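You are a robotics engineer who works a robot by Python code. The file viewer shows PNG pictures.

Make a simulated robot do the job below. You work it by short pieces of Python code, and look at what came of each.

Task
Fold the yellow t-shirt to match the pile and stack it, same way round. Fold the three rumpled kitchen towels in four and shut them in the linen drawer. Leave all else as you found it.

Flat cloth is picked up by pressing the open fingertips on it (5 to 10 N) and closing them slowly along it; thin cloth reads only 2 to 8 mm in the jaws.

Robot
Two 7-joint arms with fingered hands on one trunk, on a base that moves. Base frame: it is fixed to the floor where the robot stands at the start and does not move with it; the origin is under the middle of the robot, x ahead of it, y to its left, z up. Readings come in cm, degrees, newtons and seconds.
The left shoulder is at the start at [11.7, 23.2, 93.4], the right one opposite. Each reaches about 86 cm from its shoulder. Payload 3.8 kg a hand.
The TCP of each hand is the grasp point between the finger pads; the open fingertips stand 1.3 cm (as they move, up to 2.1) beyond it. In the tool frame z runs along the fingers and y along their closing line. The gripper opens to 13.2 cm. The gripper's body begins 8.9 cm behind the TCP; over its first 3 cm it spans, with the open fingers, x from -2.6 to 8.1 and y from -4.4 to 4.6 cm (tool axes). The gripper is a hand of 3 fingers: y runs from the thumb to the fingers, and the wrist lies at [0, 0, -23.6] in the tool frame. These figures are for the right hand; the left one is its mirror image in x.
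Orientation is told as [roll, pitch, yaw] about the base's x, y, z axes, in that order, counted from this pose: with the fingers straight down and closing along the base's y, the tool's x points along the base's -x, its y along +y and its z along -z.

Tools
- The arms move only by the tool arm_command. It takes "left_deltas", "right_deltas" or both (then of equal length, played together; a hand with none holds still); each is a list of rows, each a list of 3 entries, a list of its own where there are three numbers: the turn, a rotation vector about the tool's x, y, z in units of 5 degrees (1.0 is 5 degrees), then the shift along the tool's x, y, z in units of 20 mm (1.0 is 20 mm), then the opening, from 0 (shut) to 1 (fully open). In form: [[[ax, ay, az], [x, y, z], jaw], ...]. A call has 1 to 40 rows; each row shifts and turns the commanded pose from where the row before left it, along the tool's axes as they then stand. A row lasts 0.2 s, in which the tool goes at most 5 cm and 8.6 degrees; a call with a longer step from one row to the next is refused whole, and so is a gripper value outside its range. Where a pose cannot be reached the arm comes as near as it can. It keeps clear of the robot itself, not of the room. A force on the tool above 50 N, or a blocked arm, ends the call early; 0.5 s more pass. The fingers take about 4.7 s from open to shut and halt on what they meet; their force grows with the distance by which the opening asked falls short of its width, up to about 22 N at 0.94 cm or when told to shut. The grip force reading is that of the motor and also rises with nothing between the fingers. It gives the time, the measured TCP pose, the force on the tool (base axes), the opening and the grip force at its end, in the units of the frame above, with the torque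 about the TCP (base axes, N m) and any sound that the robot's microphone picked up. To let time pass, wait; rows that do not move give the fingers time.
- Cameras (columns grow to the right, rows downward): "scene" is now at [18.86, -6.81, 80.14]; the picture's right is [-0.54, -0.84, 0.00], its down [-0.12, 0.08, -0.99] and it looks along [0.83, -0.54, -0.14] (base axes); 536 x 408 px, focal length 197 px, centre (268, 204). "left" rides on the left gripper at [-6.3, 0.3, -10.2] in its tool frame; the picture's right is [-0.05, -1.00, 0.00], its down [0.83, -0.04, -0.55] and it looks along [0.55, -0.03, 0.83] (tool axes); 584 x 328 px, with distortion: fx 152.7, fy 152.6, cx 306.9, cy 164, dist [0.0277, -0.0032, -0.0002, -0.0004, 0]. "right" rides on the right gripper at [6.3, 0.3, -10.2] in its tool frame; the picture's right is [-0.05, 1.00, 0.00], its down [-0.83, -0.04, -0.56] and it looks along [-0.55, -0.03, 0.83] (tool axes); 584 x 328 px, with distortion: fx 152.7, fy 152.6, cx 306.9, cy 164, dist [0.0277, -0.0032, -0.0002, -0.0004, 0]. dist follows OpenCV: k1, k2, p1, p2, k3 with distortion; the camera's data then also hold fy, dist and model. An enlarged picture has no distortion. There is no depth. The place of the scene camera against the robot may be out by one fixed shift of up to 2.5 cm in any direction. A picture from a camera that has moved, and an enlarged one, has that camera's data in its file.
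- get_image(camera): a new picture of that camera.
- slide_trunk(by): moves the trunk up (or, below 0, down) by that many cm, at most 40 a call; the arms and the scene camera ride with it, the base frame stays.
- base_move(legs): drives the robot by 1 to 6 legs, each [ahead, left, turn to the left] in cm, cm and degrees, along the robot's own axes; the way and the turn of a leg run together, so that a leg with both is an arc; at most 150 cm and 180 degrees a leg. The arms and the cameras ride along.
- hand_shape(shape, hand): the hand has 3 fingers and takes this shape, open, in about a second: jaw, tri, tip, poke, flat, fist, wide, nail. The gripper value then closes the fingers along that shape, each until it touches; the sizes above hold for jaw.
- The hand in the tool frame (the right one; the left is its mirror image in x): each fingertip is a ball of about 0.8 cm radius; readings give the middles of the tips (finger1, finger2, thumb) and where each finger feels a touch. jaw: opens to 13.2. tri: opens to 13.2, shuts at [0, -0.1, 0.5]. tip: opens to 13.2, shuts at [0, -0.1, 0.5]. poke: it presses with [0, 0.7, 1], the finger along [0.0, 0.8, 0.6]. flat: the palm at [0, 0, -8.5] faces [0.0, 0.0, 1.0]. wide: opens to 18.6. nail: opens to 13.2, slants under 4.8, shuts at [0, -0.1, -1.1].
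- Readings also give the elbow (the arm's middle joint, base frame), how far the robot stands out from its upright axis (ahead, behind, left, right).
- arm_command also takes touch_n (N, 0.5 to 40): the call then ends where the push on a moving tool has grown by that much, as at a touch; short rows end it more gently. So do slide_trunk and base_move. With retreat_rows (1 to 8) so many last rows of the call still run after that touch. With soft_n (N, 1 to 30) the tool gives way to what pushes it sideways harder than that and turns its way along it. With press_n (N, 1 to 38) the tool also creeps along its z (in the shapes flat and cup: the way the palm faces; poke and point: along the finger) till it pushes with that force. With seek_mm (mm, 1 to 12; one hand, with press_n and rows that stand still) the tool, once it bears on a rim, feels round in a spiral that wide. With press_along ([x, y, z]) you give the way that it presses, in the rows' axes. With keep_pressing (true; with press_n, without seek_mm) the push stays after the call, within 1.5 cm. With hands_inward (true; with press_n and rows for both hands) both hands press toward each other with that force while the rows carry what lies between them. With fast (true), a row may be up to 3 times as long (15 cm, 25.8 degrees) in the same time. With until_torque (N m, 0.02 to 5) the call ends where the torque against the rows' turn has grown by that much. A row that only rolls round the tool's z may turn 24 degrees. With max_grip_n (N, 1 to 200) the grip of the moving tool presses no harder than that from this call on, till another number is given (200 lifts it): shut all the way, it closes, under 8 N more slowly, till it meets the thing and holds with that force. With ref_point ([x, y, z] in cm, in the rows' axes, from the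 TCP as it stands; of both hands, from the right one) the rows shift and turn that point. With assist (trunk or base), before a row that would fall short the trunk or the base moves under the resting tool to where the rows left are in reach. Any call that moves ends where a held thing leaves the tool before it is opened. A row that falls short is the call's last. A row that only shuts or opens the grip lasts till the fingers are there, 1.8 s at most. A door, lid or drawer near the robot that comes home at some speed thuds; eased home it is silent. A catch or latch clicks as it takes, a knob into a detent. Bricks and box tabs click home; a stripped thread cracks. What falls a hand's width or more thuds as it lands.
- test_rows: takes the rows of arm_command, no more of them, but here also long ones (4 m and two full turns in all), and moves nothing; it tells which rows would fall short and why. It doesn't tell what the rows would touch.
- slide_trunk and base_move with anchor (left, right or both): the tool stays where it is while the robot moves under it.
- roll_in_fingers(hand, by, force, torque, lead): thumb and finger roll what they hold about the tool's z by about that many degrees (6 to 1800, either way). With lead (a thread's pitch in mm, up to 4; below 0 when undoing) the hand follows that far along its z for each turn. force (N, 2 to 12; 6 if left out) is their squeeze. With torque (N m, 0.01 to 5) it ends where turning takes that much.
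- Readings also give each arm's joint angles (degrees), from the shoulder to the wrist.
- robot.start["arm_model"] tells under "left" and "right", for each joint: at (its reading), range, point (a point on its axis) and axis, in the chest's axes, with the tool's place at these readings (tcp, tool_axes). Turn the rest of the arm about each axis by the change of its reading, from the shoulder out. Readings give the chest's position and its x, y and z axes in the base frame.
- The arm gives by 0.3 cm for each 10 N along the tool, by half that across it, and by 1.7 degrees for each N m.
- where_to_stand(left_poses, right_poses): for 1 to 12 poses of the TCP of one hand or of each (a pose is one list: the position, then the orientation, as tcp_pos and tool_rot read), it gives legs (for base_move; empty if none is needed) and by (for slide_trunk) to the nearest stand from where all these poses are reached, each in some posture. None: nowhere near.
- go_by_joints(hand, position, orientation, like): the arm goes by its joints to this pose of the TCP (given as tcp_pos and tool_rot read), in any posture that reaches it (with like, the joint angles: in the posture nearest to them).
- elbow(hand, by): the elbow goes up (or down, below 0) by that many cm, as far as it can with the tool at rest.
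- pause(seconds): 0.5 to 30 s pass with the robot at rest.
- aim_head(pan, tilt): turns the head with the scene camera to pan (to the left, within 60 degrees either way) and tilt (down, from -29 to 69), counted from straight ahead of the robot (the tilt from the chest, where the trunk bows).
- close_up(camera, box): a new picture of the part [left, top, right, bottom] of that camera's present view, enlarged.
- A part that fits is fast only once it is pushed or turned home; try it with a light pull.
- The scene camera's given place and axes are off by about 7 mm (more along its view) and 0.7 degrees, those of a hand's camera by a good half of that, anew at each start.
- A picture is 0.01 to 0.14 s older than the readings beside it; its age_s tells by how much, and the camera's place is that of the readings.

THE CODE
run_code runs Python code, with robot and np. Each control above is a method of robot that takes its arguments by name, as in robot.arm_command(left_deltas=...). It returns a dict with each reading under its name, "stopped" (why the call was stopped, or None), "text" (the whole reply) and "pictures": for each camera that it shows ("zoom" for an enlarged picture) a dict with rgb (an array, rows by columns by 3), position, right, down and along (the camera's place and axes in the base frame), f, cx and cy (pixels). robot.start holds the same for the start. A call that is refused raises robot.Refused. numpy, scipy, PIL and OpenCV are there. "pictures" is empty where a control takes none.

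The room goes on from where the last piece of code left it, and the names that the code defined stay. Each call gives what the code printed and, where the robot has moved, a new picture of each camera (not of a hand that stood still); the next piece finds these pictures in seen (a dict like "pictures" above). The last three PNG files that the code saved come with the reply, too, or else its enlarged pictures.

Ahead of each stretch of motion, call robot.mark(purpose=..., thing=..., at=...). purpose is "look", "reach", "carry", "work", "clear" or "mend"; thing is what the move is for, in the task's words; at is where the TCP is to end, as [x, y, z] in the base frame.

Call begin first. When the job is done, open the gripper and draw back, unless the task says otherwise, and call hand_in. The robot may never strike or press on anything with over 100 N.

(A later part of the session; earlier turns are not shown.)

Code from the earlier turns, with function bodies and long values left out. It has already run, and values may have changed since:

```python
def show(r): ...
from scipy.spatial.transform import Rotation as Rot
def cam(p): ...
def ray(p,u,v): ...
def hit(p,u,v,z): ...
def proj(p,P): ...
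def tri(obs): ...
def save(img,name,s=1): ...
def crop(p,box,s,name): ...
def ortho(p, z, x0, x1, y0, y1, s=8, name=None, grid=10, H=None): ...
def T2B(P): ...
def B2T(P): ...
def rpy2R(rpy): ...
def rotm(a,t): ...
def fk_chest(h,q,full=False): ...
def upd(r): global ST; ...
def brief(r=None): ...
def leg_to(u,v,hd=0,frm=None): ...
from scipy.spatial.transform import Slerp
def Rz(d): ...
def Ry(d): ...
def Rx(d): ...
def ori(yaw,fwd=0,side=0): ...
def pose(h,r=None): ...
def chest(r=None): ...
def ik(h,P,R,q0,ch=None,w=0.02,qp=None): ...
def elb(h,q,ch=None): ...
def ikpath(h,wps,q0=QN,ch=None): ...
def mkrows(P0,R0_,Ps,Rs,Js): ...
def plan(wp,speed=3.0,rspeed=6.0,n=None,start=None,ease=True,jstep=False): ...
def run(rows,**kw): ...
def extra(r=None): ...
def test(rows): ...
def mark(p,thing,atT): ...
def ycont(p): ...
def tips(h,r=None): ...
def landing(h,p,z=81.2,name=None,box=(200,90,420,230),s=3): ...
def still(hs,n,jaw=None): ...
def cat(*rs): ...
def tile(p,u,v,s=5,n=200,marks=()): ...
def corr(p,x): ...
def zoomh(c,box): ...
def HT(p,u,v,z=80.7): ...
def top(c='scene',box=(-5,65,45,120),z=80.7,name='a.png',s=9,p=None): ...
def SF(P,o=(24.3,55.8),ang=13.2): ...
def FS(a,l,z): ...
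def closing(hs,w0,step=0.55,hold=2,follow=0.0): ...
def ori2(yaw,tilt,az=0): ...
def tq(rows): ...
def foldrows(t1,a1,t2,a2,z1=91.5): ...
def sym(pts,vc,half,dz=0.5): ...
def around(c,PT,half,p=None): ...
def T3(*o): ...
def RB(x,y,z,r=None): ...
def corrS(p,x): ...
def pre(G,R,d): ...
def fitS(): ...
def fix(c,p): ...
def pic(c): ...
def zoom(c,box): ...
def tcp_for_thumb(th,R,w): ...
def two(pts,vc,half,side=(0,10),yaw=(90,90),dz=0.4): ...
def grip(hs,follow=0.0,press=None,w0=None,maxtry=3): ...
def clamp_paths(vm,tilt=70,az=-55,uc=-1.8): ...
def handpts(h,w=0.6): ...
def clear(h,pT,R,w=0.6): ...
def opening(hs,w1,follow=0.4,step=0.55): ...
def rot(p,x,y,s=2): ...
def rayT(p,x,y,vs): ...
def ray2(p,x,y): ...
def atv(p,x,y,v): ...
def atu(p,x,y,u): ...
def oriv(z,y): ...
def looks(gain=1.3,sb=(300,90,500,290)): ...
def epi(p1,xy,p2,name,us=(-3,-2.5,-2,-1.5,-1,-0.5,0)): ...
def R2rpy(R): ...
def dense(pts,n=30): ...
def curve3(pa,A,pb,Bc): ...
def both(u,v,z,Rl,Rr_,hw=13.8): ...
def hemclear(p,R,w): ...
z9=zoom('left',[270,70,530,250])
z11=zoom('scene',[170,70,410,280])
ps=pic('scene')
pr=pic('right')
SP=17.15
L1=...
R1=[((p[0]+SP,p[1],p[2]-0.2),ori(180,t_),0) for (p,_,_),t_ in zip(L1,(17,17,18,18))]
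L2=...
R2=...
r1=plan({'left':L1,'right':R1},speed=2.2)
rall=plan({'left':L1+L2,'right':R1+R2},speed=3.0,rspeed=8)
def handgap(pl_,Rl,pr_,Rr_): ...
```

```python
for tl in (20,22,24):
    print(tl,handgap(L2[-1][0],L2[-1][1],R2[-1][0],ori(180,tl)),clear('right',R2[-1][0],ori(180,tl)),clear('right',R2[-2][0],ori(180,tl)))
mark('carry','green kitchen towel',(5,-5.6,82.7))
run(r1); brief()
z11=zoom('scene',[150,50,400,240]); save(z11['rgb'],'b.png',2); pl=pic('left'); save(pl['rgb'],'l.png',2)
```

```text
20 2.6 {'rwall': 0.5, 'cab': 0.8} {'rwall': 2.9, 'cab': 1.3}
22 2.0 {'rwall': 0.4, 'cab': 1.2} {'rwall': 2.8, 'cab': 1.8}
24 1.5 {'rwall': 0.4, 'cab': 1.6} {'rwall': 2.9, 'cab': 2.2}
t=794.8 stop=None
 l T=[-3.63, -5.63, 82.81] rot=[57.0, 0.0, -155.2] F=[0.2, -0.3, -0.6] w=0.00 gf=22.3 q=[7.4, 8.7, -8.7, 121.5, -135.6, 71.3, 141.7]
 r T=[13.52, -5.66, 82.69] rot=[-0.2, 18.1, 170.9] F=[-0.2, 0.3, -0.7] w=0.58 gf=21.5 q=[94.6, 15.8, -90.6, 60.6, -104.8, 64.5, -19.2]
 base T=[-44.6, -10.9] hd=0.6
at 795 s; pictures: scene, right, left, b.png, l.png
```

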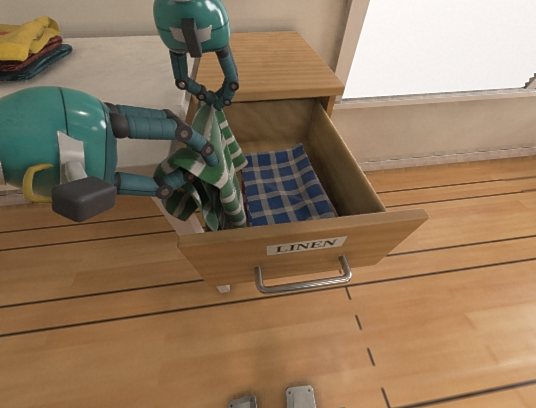

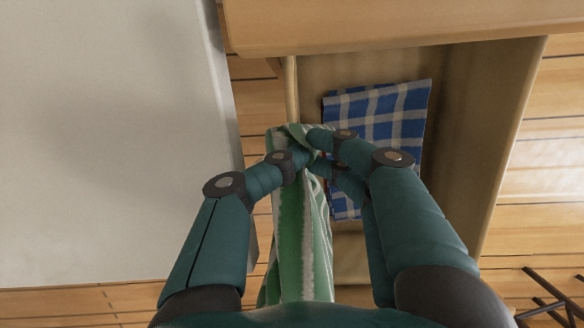

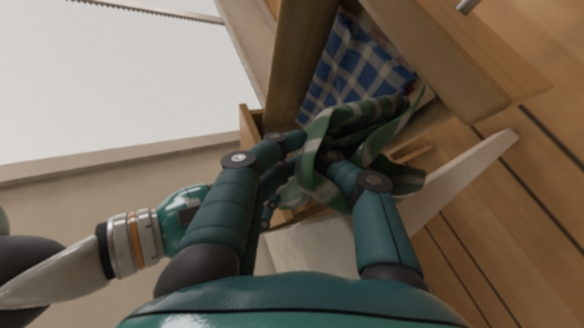

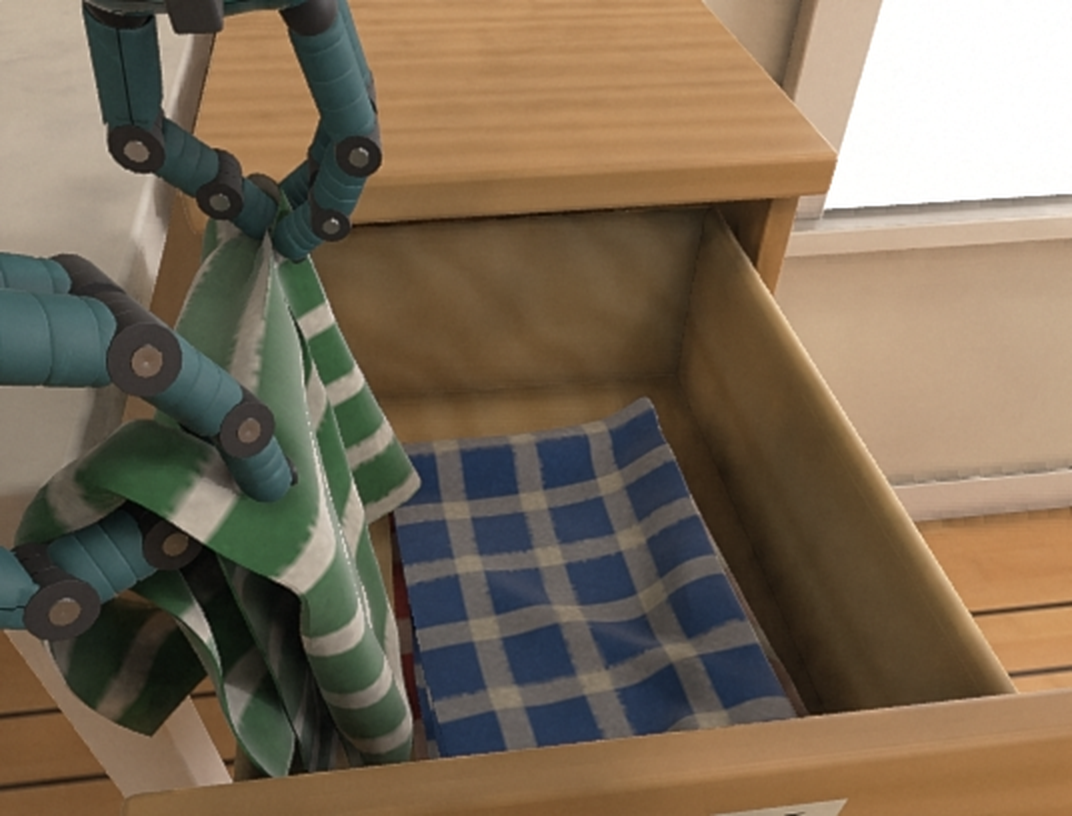

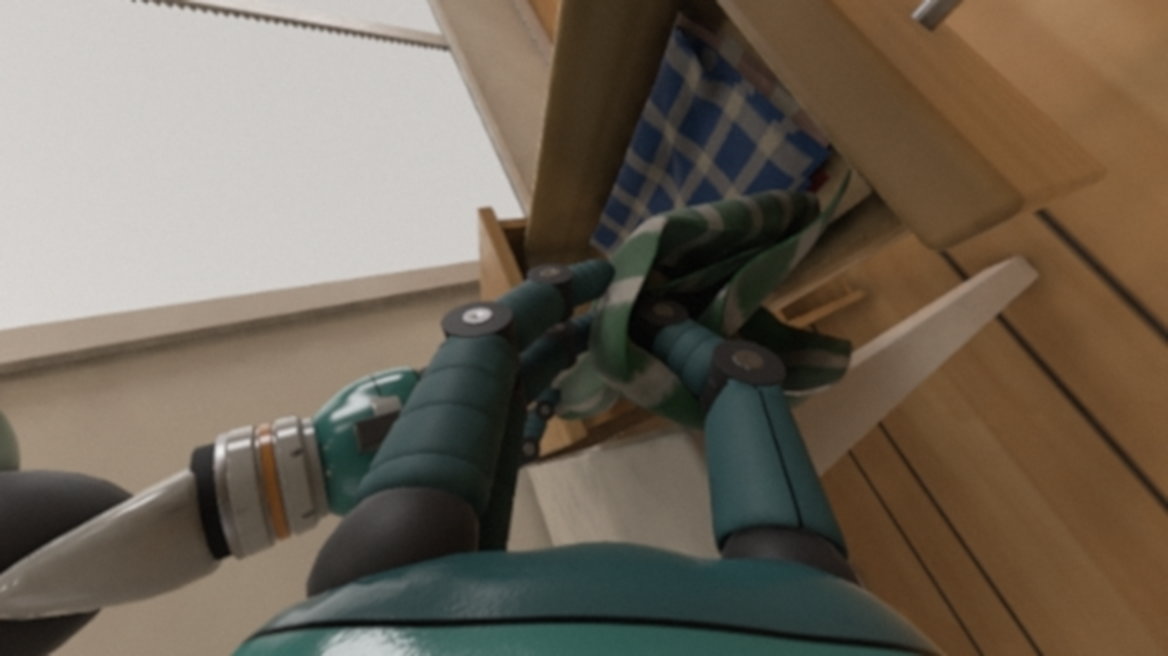

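```python
R2=[((l[0][0]+SP,v_,z_),ori(180,t_),0) for l,(v_,z_,t_) in zip(L2,[(-6.2,79.5,19),(-11.3,76.2,20),(-17.5,72.4,21),(-22,70,22),(-24.2,68.4,23)])]
mark('carry','green kitchen towel',(7.5,-24.8,68.6))
r2=plan({'left':L2[:3],'right':R2[:3]},speed=1.8,rspeed=6); t=tq(r2); print(t,len(r2['left_deltas']))
if t.startswith('every'):
    run(r2); brief()
    z11=zoom('scene',[170,70,400,245]); save(z11['rgb'],'b.png',2); pl=pic('left'); save(pl['rgb'],'l.png',2); pr=pic('right'); save(pr['rgb'],'r.png',2)
```

```text
every row is in reach 12
t=798.1 stop=None
 l T=[-1.94, -17.52, 74.22] rot=[23.9, 0.0, -162.3] F=[1.4, -0.5, -1.0] w=0.00 gf=22.3 q=[31.9, -2.8, -27.3, 92.2, -162.2, 89.0, 157.1]
 r T=[15.22, -17.53, 72.38] rot=[0.3, 21.0, 170.6] F=[-1.2, 0.7, -0.4] w=0.58 gf=22.1 q=[83.3, 25.7, -97.0, 63.7, -114.6, 51.1, -19.0]
 base T=[-44.6, -10.9] hd=0.6
at 799 s; pictures: scene, right, left, b.png, l.png, r.png
```

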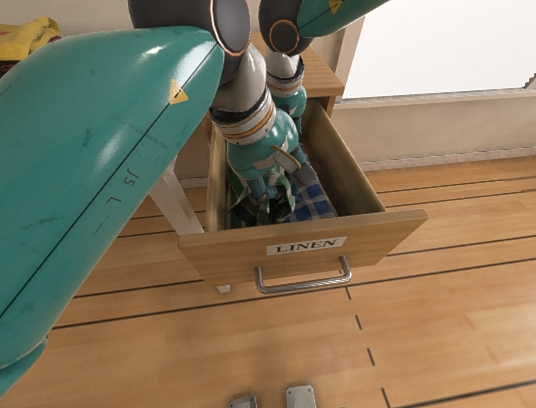

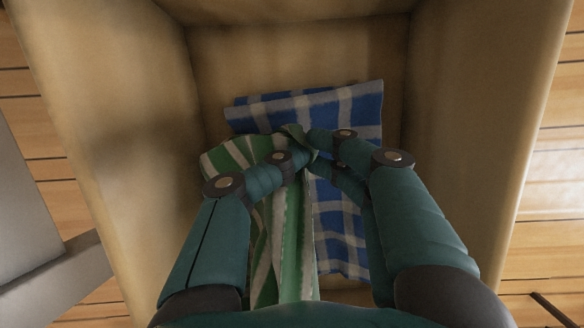

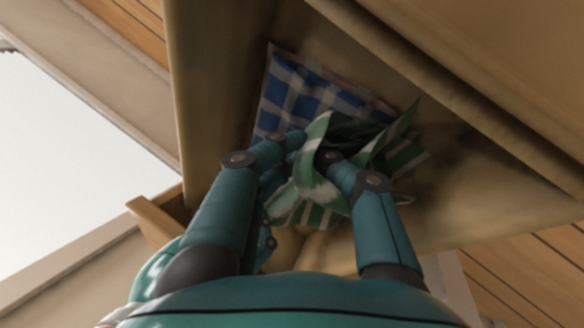

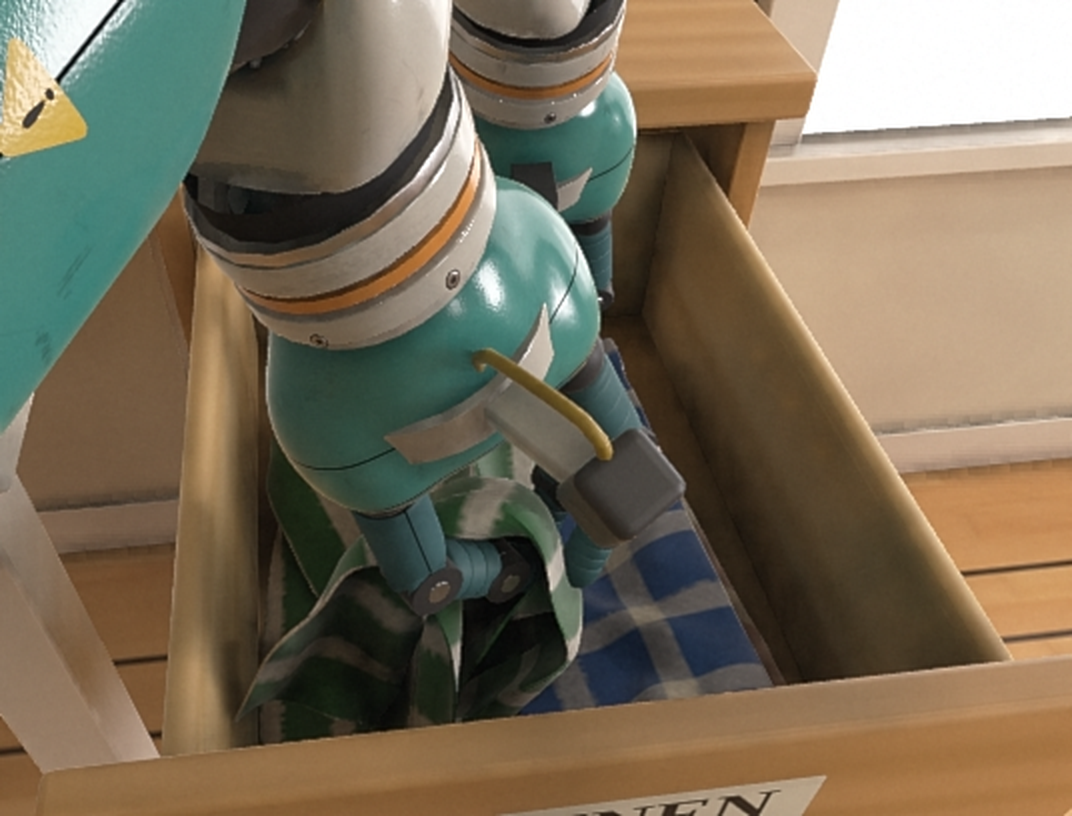

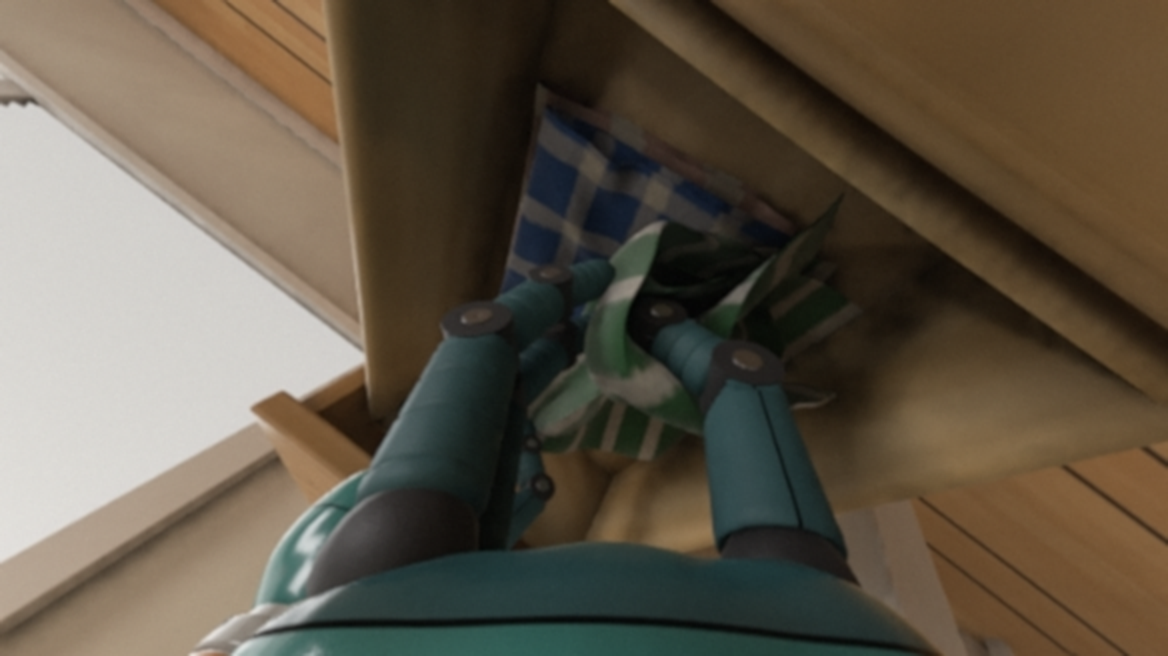

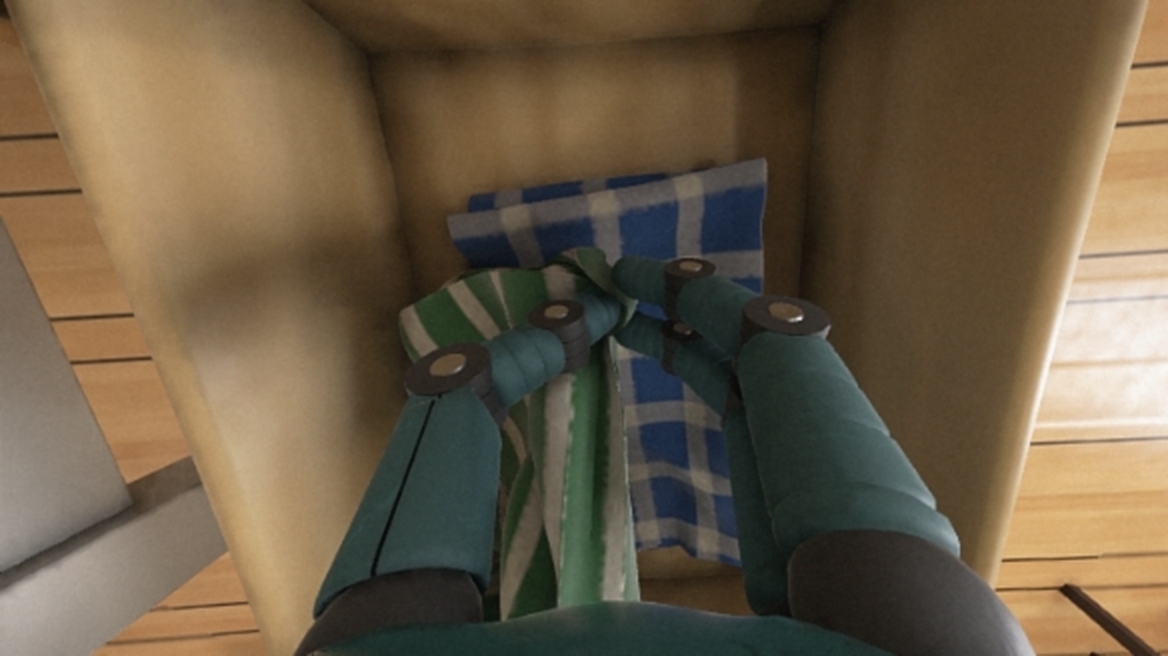

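```python
r3=plan({'left':L2[3:],'right':R2[3:]},speed=1.5,rspeed=5); t=tq(r3); print(t,len(r3['left_deltas']))
if t.startswith('every'):
    run(r3,touch_n=12); brief()
    z11=zoom('scene',[200,90,380,235]); save(z11['rgb'],'b.png',2); z9=zoom('left',[230,40,520,260]); save(z9['rgb'],'l.png',2); pr=pic('right'); save(pr['rgb'],'r.png',2)
```

```text
every row is in reach 9
t=803.2 stop=None
 l T=[-0.92, -25.24, 68.82] rot=[19.6, -11.0, -170.9] F=[1.3, -0.1, -0.4] w=0.00 gf=22.0 q=[51.1, -8.5, -30.1, 53.8, -145.7, 77.5, 151.0]
 r T=[16.16, -24.21, 68.44] rot=[0.2, 22.9, 171.0] F=[-1.2, 0.6, -0.1] w=0.58 gf=21.8 q=[78.2, 30.8, -98.5, 62.3, -118.1, 43.2, -21.9]
 base T=[-44.6, -10.9] hd=0.6
at 804 s; pictures: scene, right, left, b.png, l.png, r.png
```

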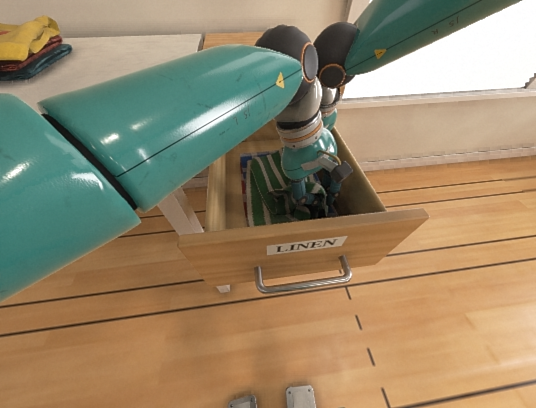

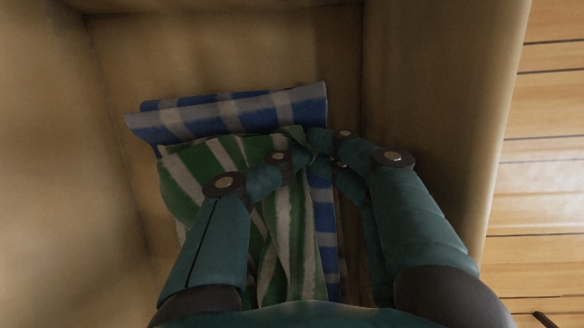

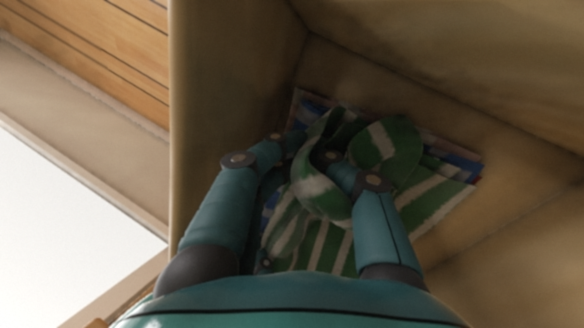

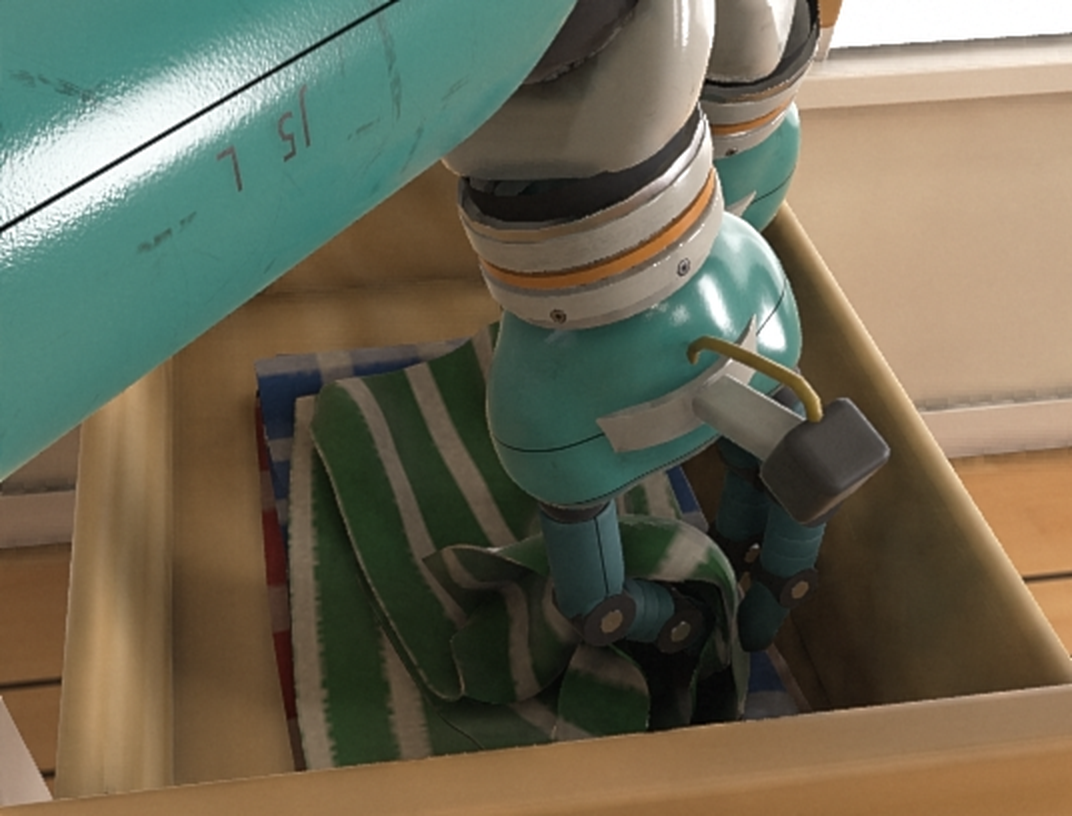

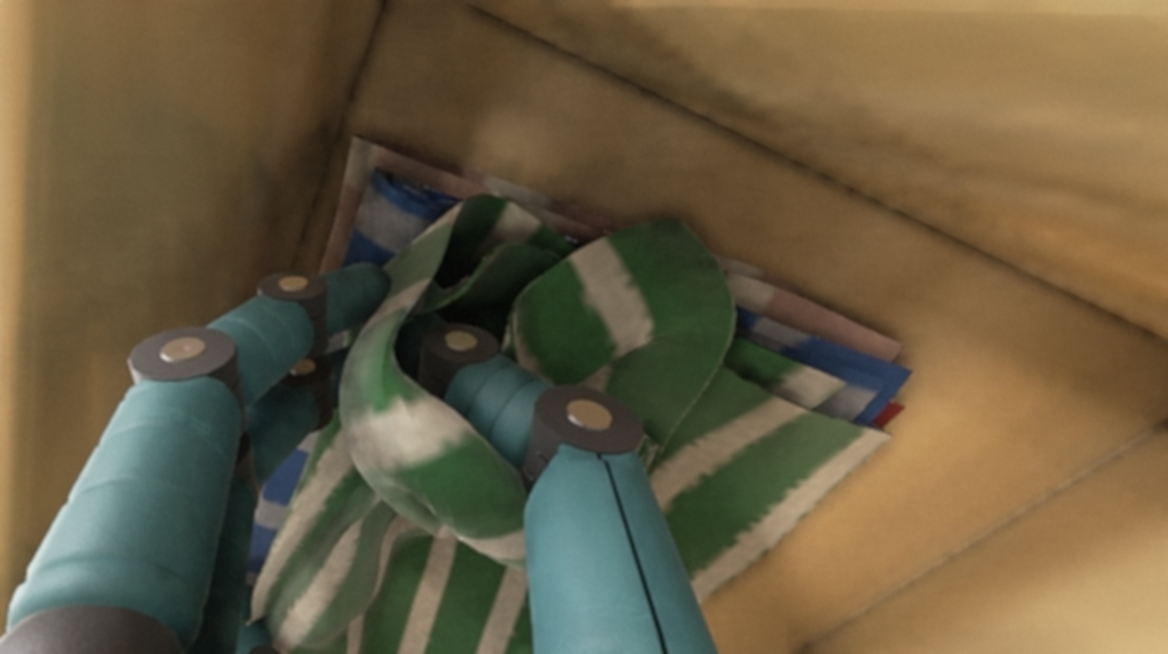

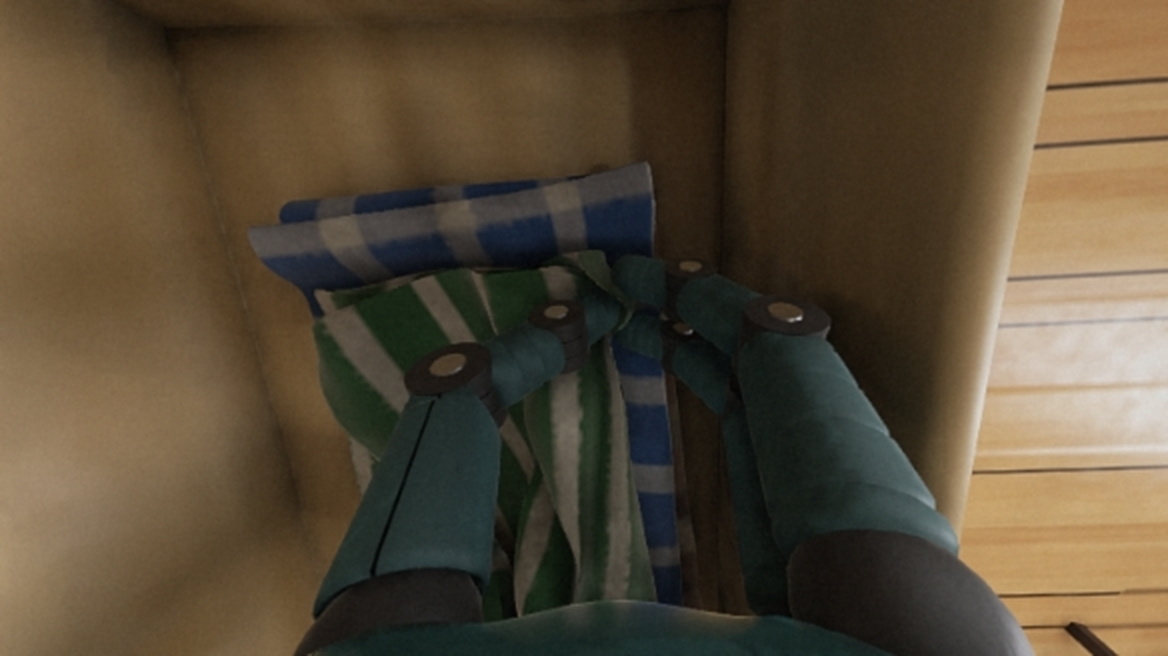

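```python
def bright(img,g=0.6): return (255*(img/255.)**g).astype(np.uint8)
z11=zoom('scene',[235,140,345,228]); save(bright(z11['rgb'],0.7),'b.png',2)
z9=zoom('left',[280,80,500,280]); save(bright(z9['rgb'],0.7),'l.png',2)
zz=dict(z11); zz['rgb']=bright(z11['rgb'],0.7); ortho(zz,66,-10,25,-32,-3,s=22,name='o.png',H=T2B,grid=5)
```

```text
at 804 s; pictures: b.png, l.png, o.png
```

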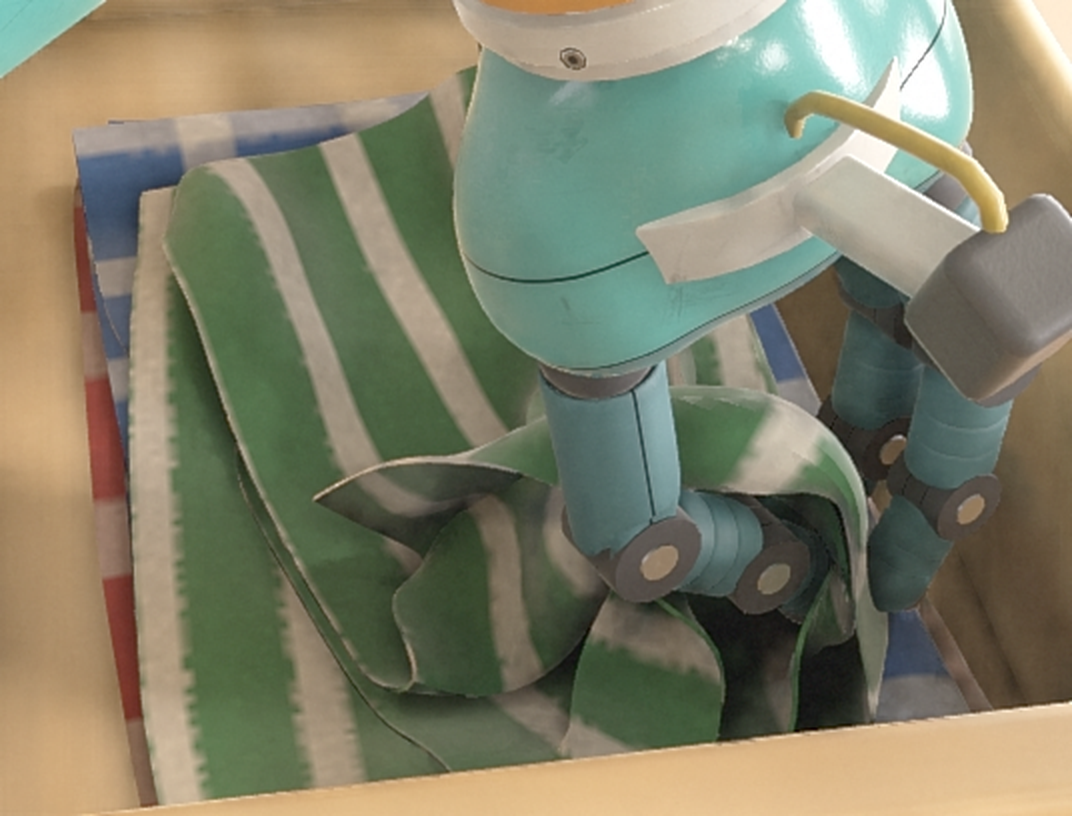

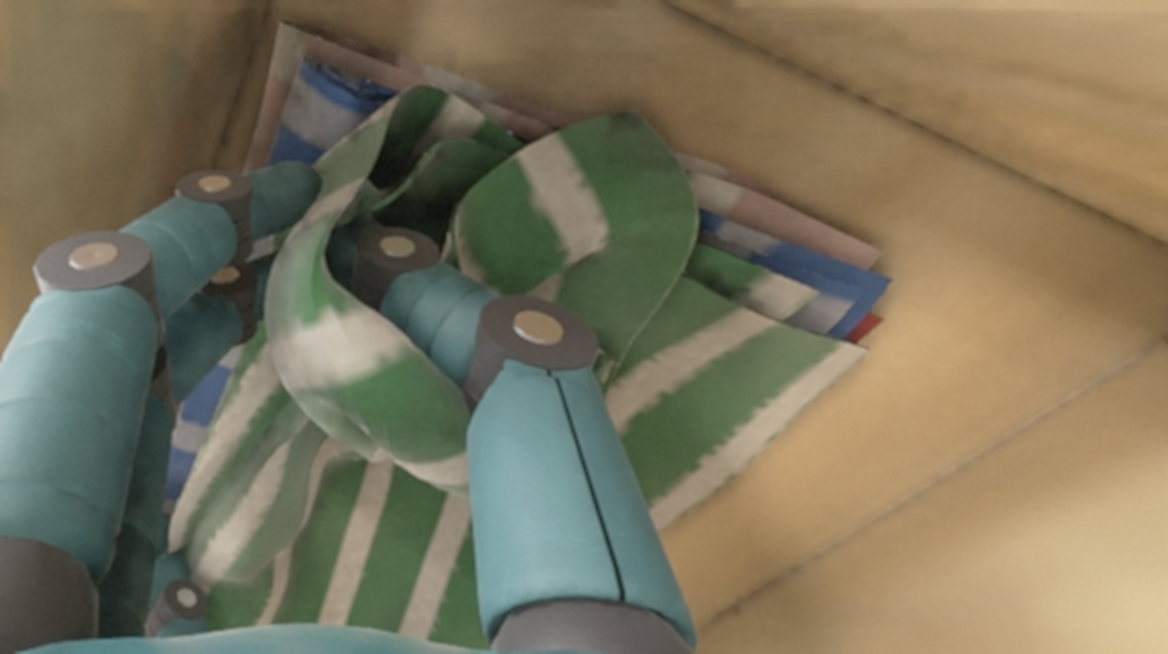

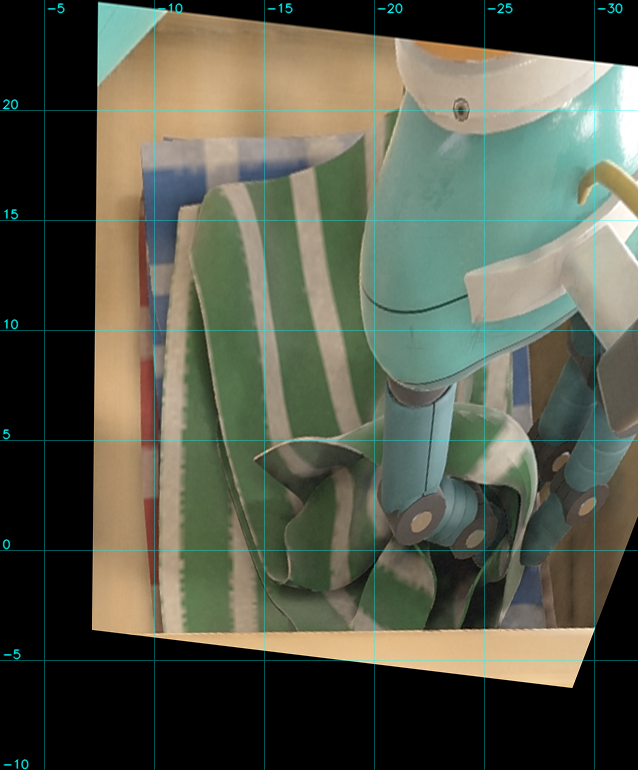

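```python
print([B2T(x).round(1) for x in tips('left')])
Rc=pose('left')[1]
TS=[((-1.5,-23.2,68.3),ori(200,-4,-22),2.0),((-1.9,-20.8,68.4),ori(199,-5,-22),4.2),((-2.4,-17.8,68.5),ori(197,-6,-22),6.5)]
for th,R,w in TS:
    p=tcp_for_thumb(th,R,w); f=B2T(T2B(p)+R@np.array([0,w/2+0.85,0.45]))
    print(th,np.round(p,1),np.round(f,1),clear('left',p,R,w),handgap(p,R,B2T(pose('right')[0]),pose('right')[1]))
```

```text
[array([ -1.9, -26.5,  68.6]), array([  0.4, -25.6,  68.2]), array([ -1.2, -24.8,  68.2])]
(-1.5, -23.2, 68.3) [ -0.8 -24.7  69.3] [ -0.2 -26.5  69.5] {'front': 1.8, 'rwall': 1.3} 1.8
(-1.9, -20.8, 68.4) [ -0.9 -23.2  69.7] [  0.1 -26.   70.3] {'front': 2.2, 'rwall': 1.8} 2.5
(-2.4, -17.8, 68.5) [ -1.1 -21.3  70.2] [  0.1 -25.1  71.2] {'front': 2.6, 'rwall': 2.7} 3.3
at 804 s; pictures: none, as the robot has not moved
```

```python
mark('mend','green kitchen towel',(-1.1,-21.3,70.2))
p0_,R0_=pose('left'); p1_=T2B(tcp_for_thumb(*TS[-1])); R1_=TS[-1][1]
N=12; s=np.linspace(0,1,N+1)[1:]
pp=p0_+(p1_-p0_)*s[:,None]; rr_=Slerp([0,1],Rot.from_matrix([R0_,R1_]))(s).as_matrix(); jj=np.clip(0.9+(6.5-0.9)*np.linspace(0,1.1,N),0,6.5)/13.2
rows={'left_deltas':mkrows(p0_,R0_,pp,rr_,jj)}
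t=tq(rows); print(t)
if t.startswith('every'):
    run(rows); brief(); print([B2T(x).round(1) for x in tips('left')])
    z11=zoom('scene',[225,135,345,228]); save(bright(z11['rgb'],0.7),'b.png',2)
    z9=zoom('left',[260,70,520,280]); save(bright(z9['rgb'],0.7),'l.png',2)
```

```text
every row is in reach
t=806.2 stop=None
 l T=[-1.12, -21.24, 70.13] rot=[19.7, -11.8, -174.2] F=[0.0, -0.2, -0.2] w=6.41 gf=0.0 q=[48.0, -3.1, -29.7, 63.1, -142.5, 84.1, 147.8]
 r T=[16.16, -24.2, 68.44] rot=[0.2, 23.0, 171.0] F=[-0.4, 0.6, -0.4] w=0.58 gf=21.8 q=[78.2, 30.8, -98.5, 62.2, -118.1, 43.2, -21.9]
 base T=[-44.6, -10.9] hd=0.6
[array([ -1.1, -25.3,  71.2]), array([  1.3, -24.7,  70.7]), array([ -2.4, -17.7,  68.4])]
at 806 s; pictures: scene, left, b.png, l.png
```

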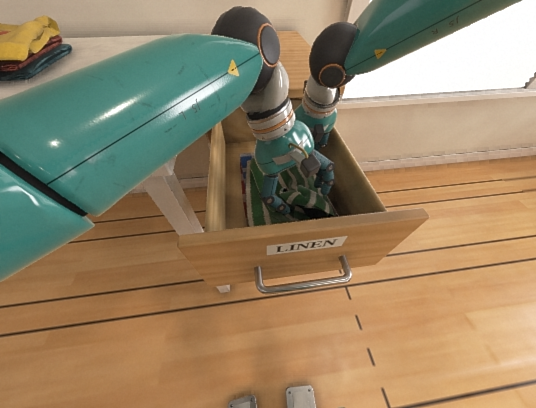

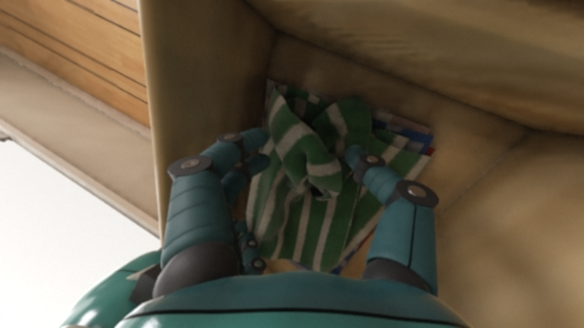

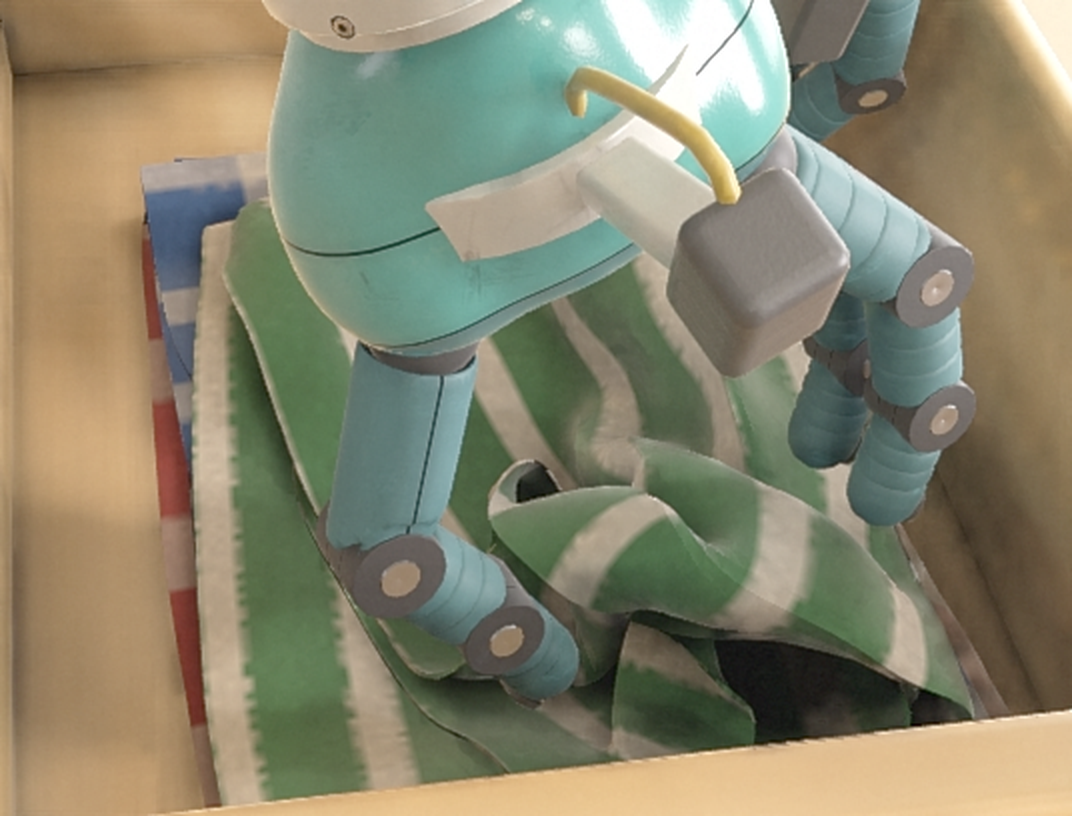

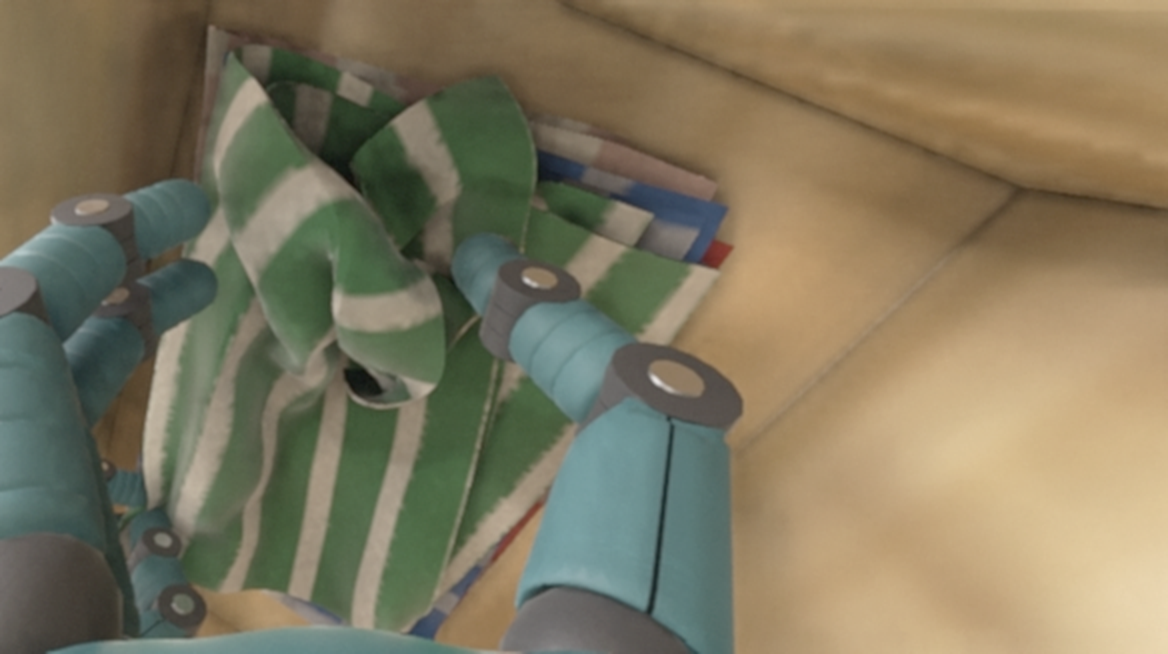

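```python
for n,a,b in [('s5 edge',(255,80),(912,680)),('s6 edge',(330,175),(745,628)),('s7 edge',(432,295),(570,597)),('s8 edge',(428,392),(497,490)),('rim',(385,406),(525,461)),('rim2',(348,378),(553,484)),
              ('s7 top',(338,310),(655,500)),('s6 top',(255,265),(790,490)),('s7 ridge',(305,372),(640,442)),('inner s8 top',(405,115),(620,735))]:
    print(n,T3((z9,a[0]/2,a[1]/2),(z11,b[0]/2,b[1]/2)))
for n,p in [('inner corner',(497,78)),('inner hem',(535,190)),('outer hem turn',(480,320)),('R inner corner',(718,268)),('R outer corner',(653,213)),('fold near',(232,52)),('inner hump',(353,162))]:
    print(n,[HT(z9,p[0]/2,p[1]/2,z_).round(1) for z_ in (65.5,67,68.5)])
za=zoom('left',[300,85,400,215]); save(bright(za['rgb'],0.55),'l.png',2)
zb=zoom('scene',[265,175,335,225]); save(bright(zb['rgb'],0.55),'b.png',2)
pr=pic('right'); zc=zoom('right',[200,190,380,328]); save(bright(zc['rgb'],0.55),'r.png',2)
```

```text
s5 edge (array([ -4.3, -25.2,  69.1]), [0.22, 0.22])
s6 edge (array([ -3. , -22.1,  69.5]), [0.38, 0.38])
s7 edge (array([ -0.8, -18.6,  68.3]), [0.08, 0.08])
s8 edge (array([  1.7, -17.3,  69.1]), [0.13, 0.13])
rim (array([  3.3, -18.2,  68.4]), [0.01, 0.01])
rim2 (array([  6. , -19.7,  64.2]), [0.11, 0.11])
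s7 top (array([  0.2, -20.6,  70.1]), [0.18, 0.18])
s6 top (array([ -0.2, -23.2,  70.5]), [0.01, 0.01])
s7 ridge (array([  4. , -21.1,  67.9]), [0.02, 0.02])
inner s8 top (array([ -4.9, -20.1,  68.9]), [1.34, 1.34])
inner corner [array([ -6.7, -20. ,  65.5]), array([ -6.7, -19.9,  67. ]), array([ -6.6, -19.8,  68.5])]
inner hem [array([ -4.4, -17.4,  65.5]), array([ -4.6, -17.5,  67. ]), array([ -4.7, -17.7,  68.5])]
outer hem turn [array([  0.2, -16.6,  65.5]), array([ -0.4, -16.9,  67. ]), array([ -1. , -17.1,  68.5])]
R inner corner [array([ -4.6, -11.8,  65.5]), array([ -4.8, -12.5,  67. ]), array([ -4.9, -13.2,  68.5])]
R outer corner [array([ -5.2, -14.2,  65.5]), array([ -5.3, -14.6,  67. ]), array([ -5.4, -15.1,  68.5])]
fold near [array([ -4.2, -28.3,  65.5]), array([ -4.4, -27.5,  67. ]), array([ -4.6, -26.6,  68.5])]
inner hump [array([ -2.7, -23. ,  65.5]), array([ -3. , -22.6,  67. ]), array([ -3.3, -22.3,  68.5])]
at 806 s; pictures: l.png, b.png, r.png
```

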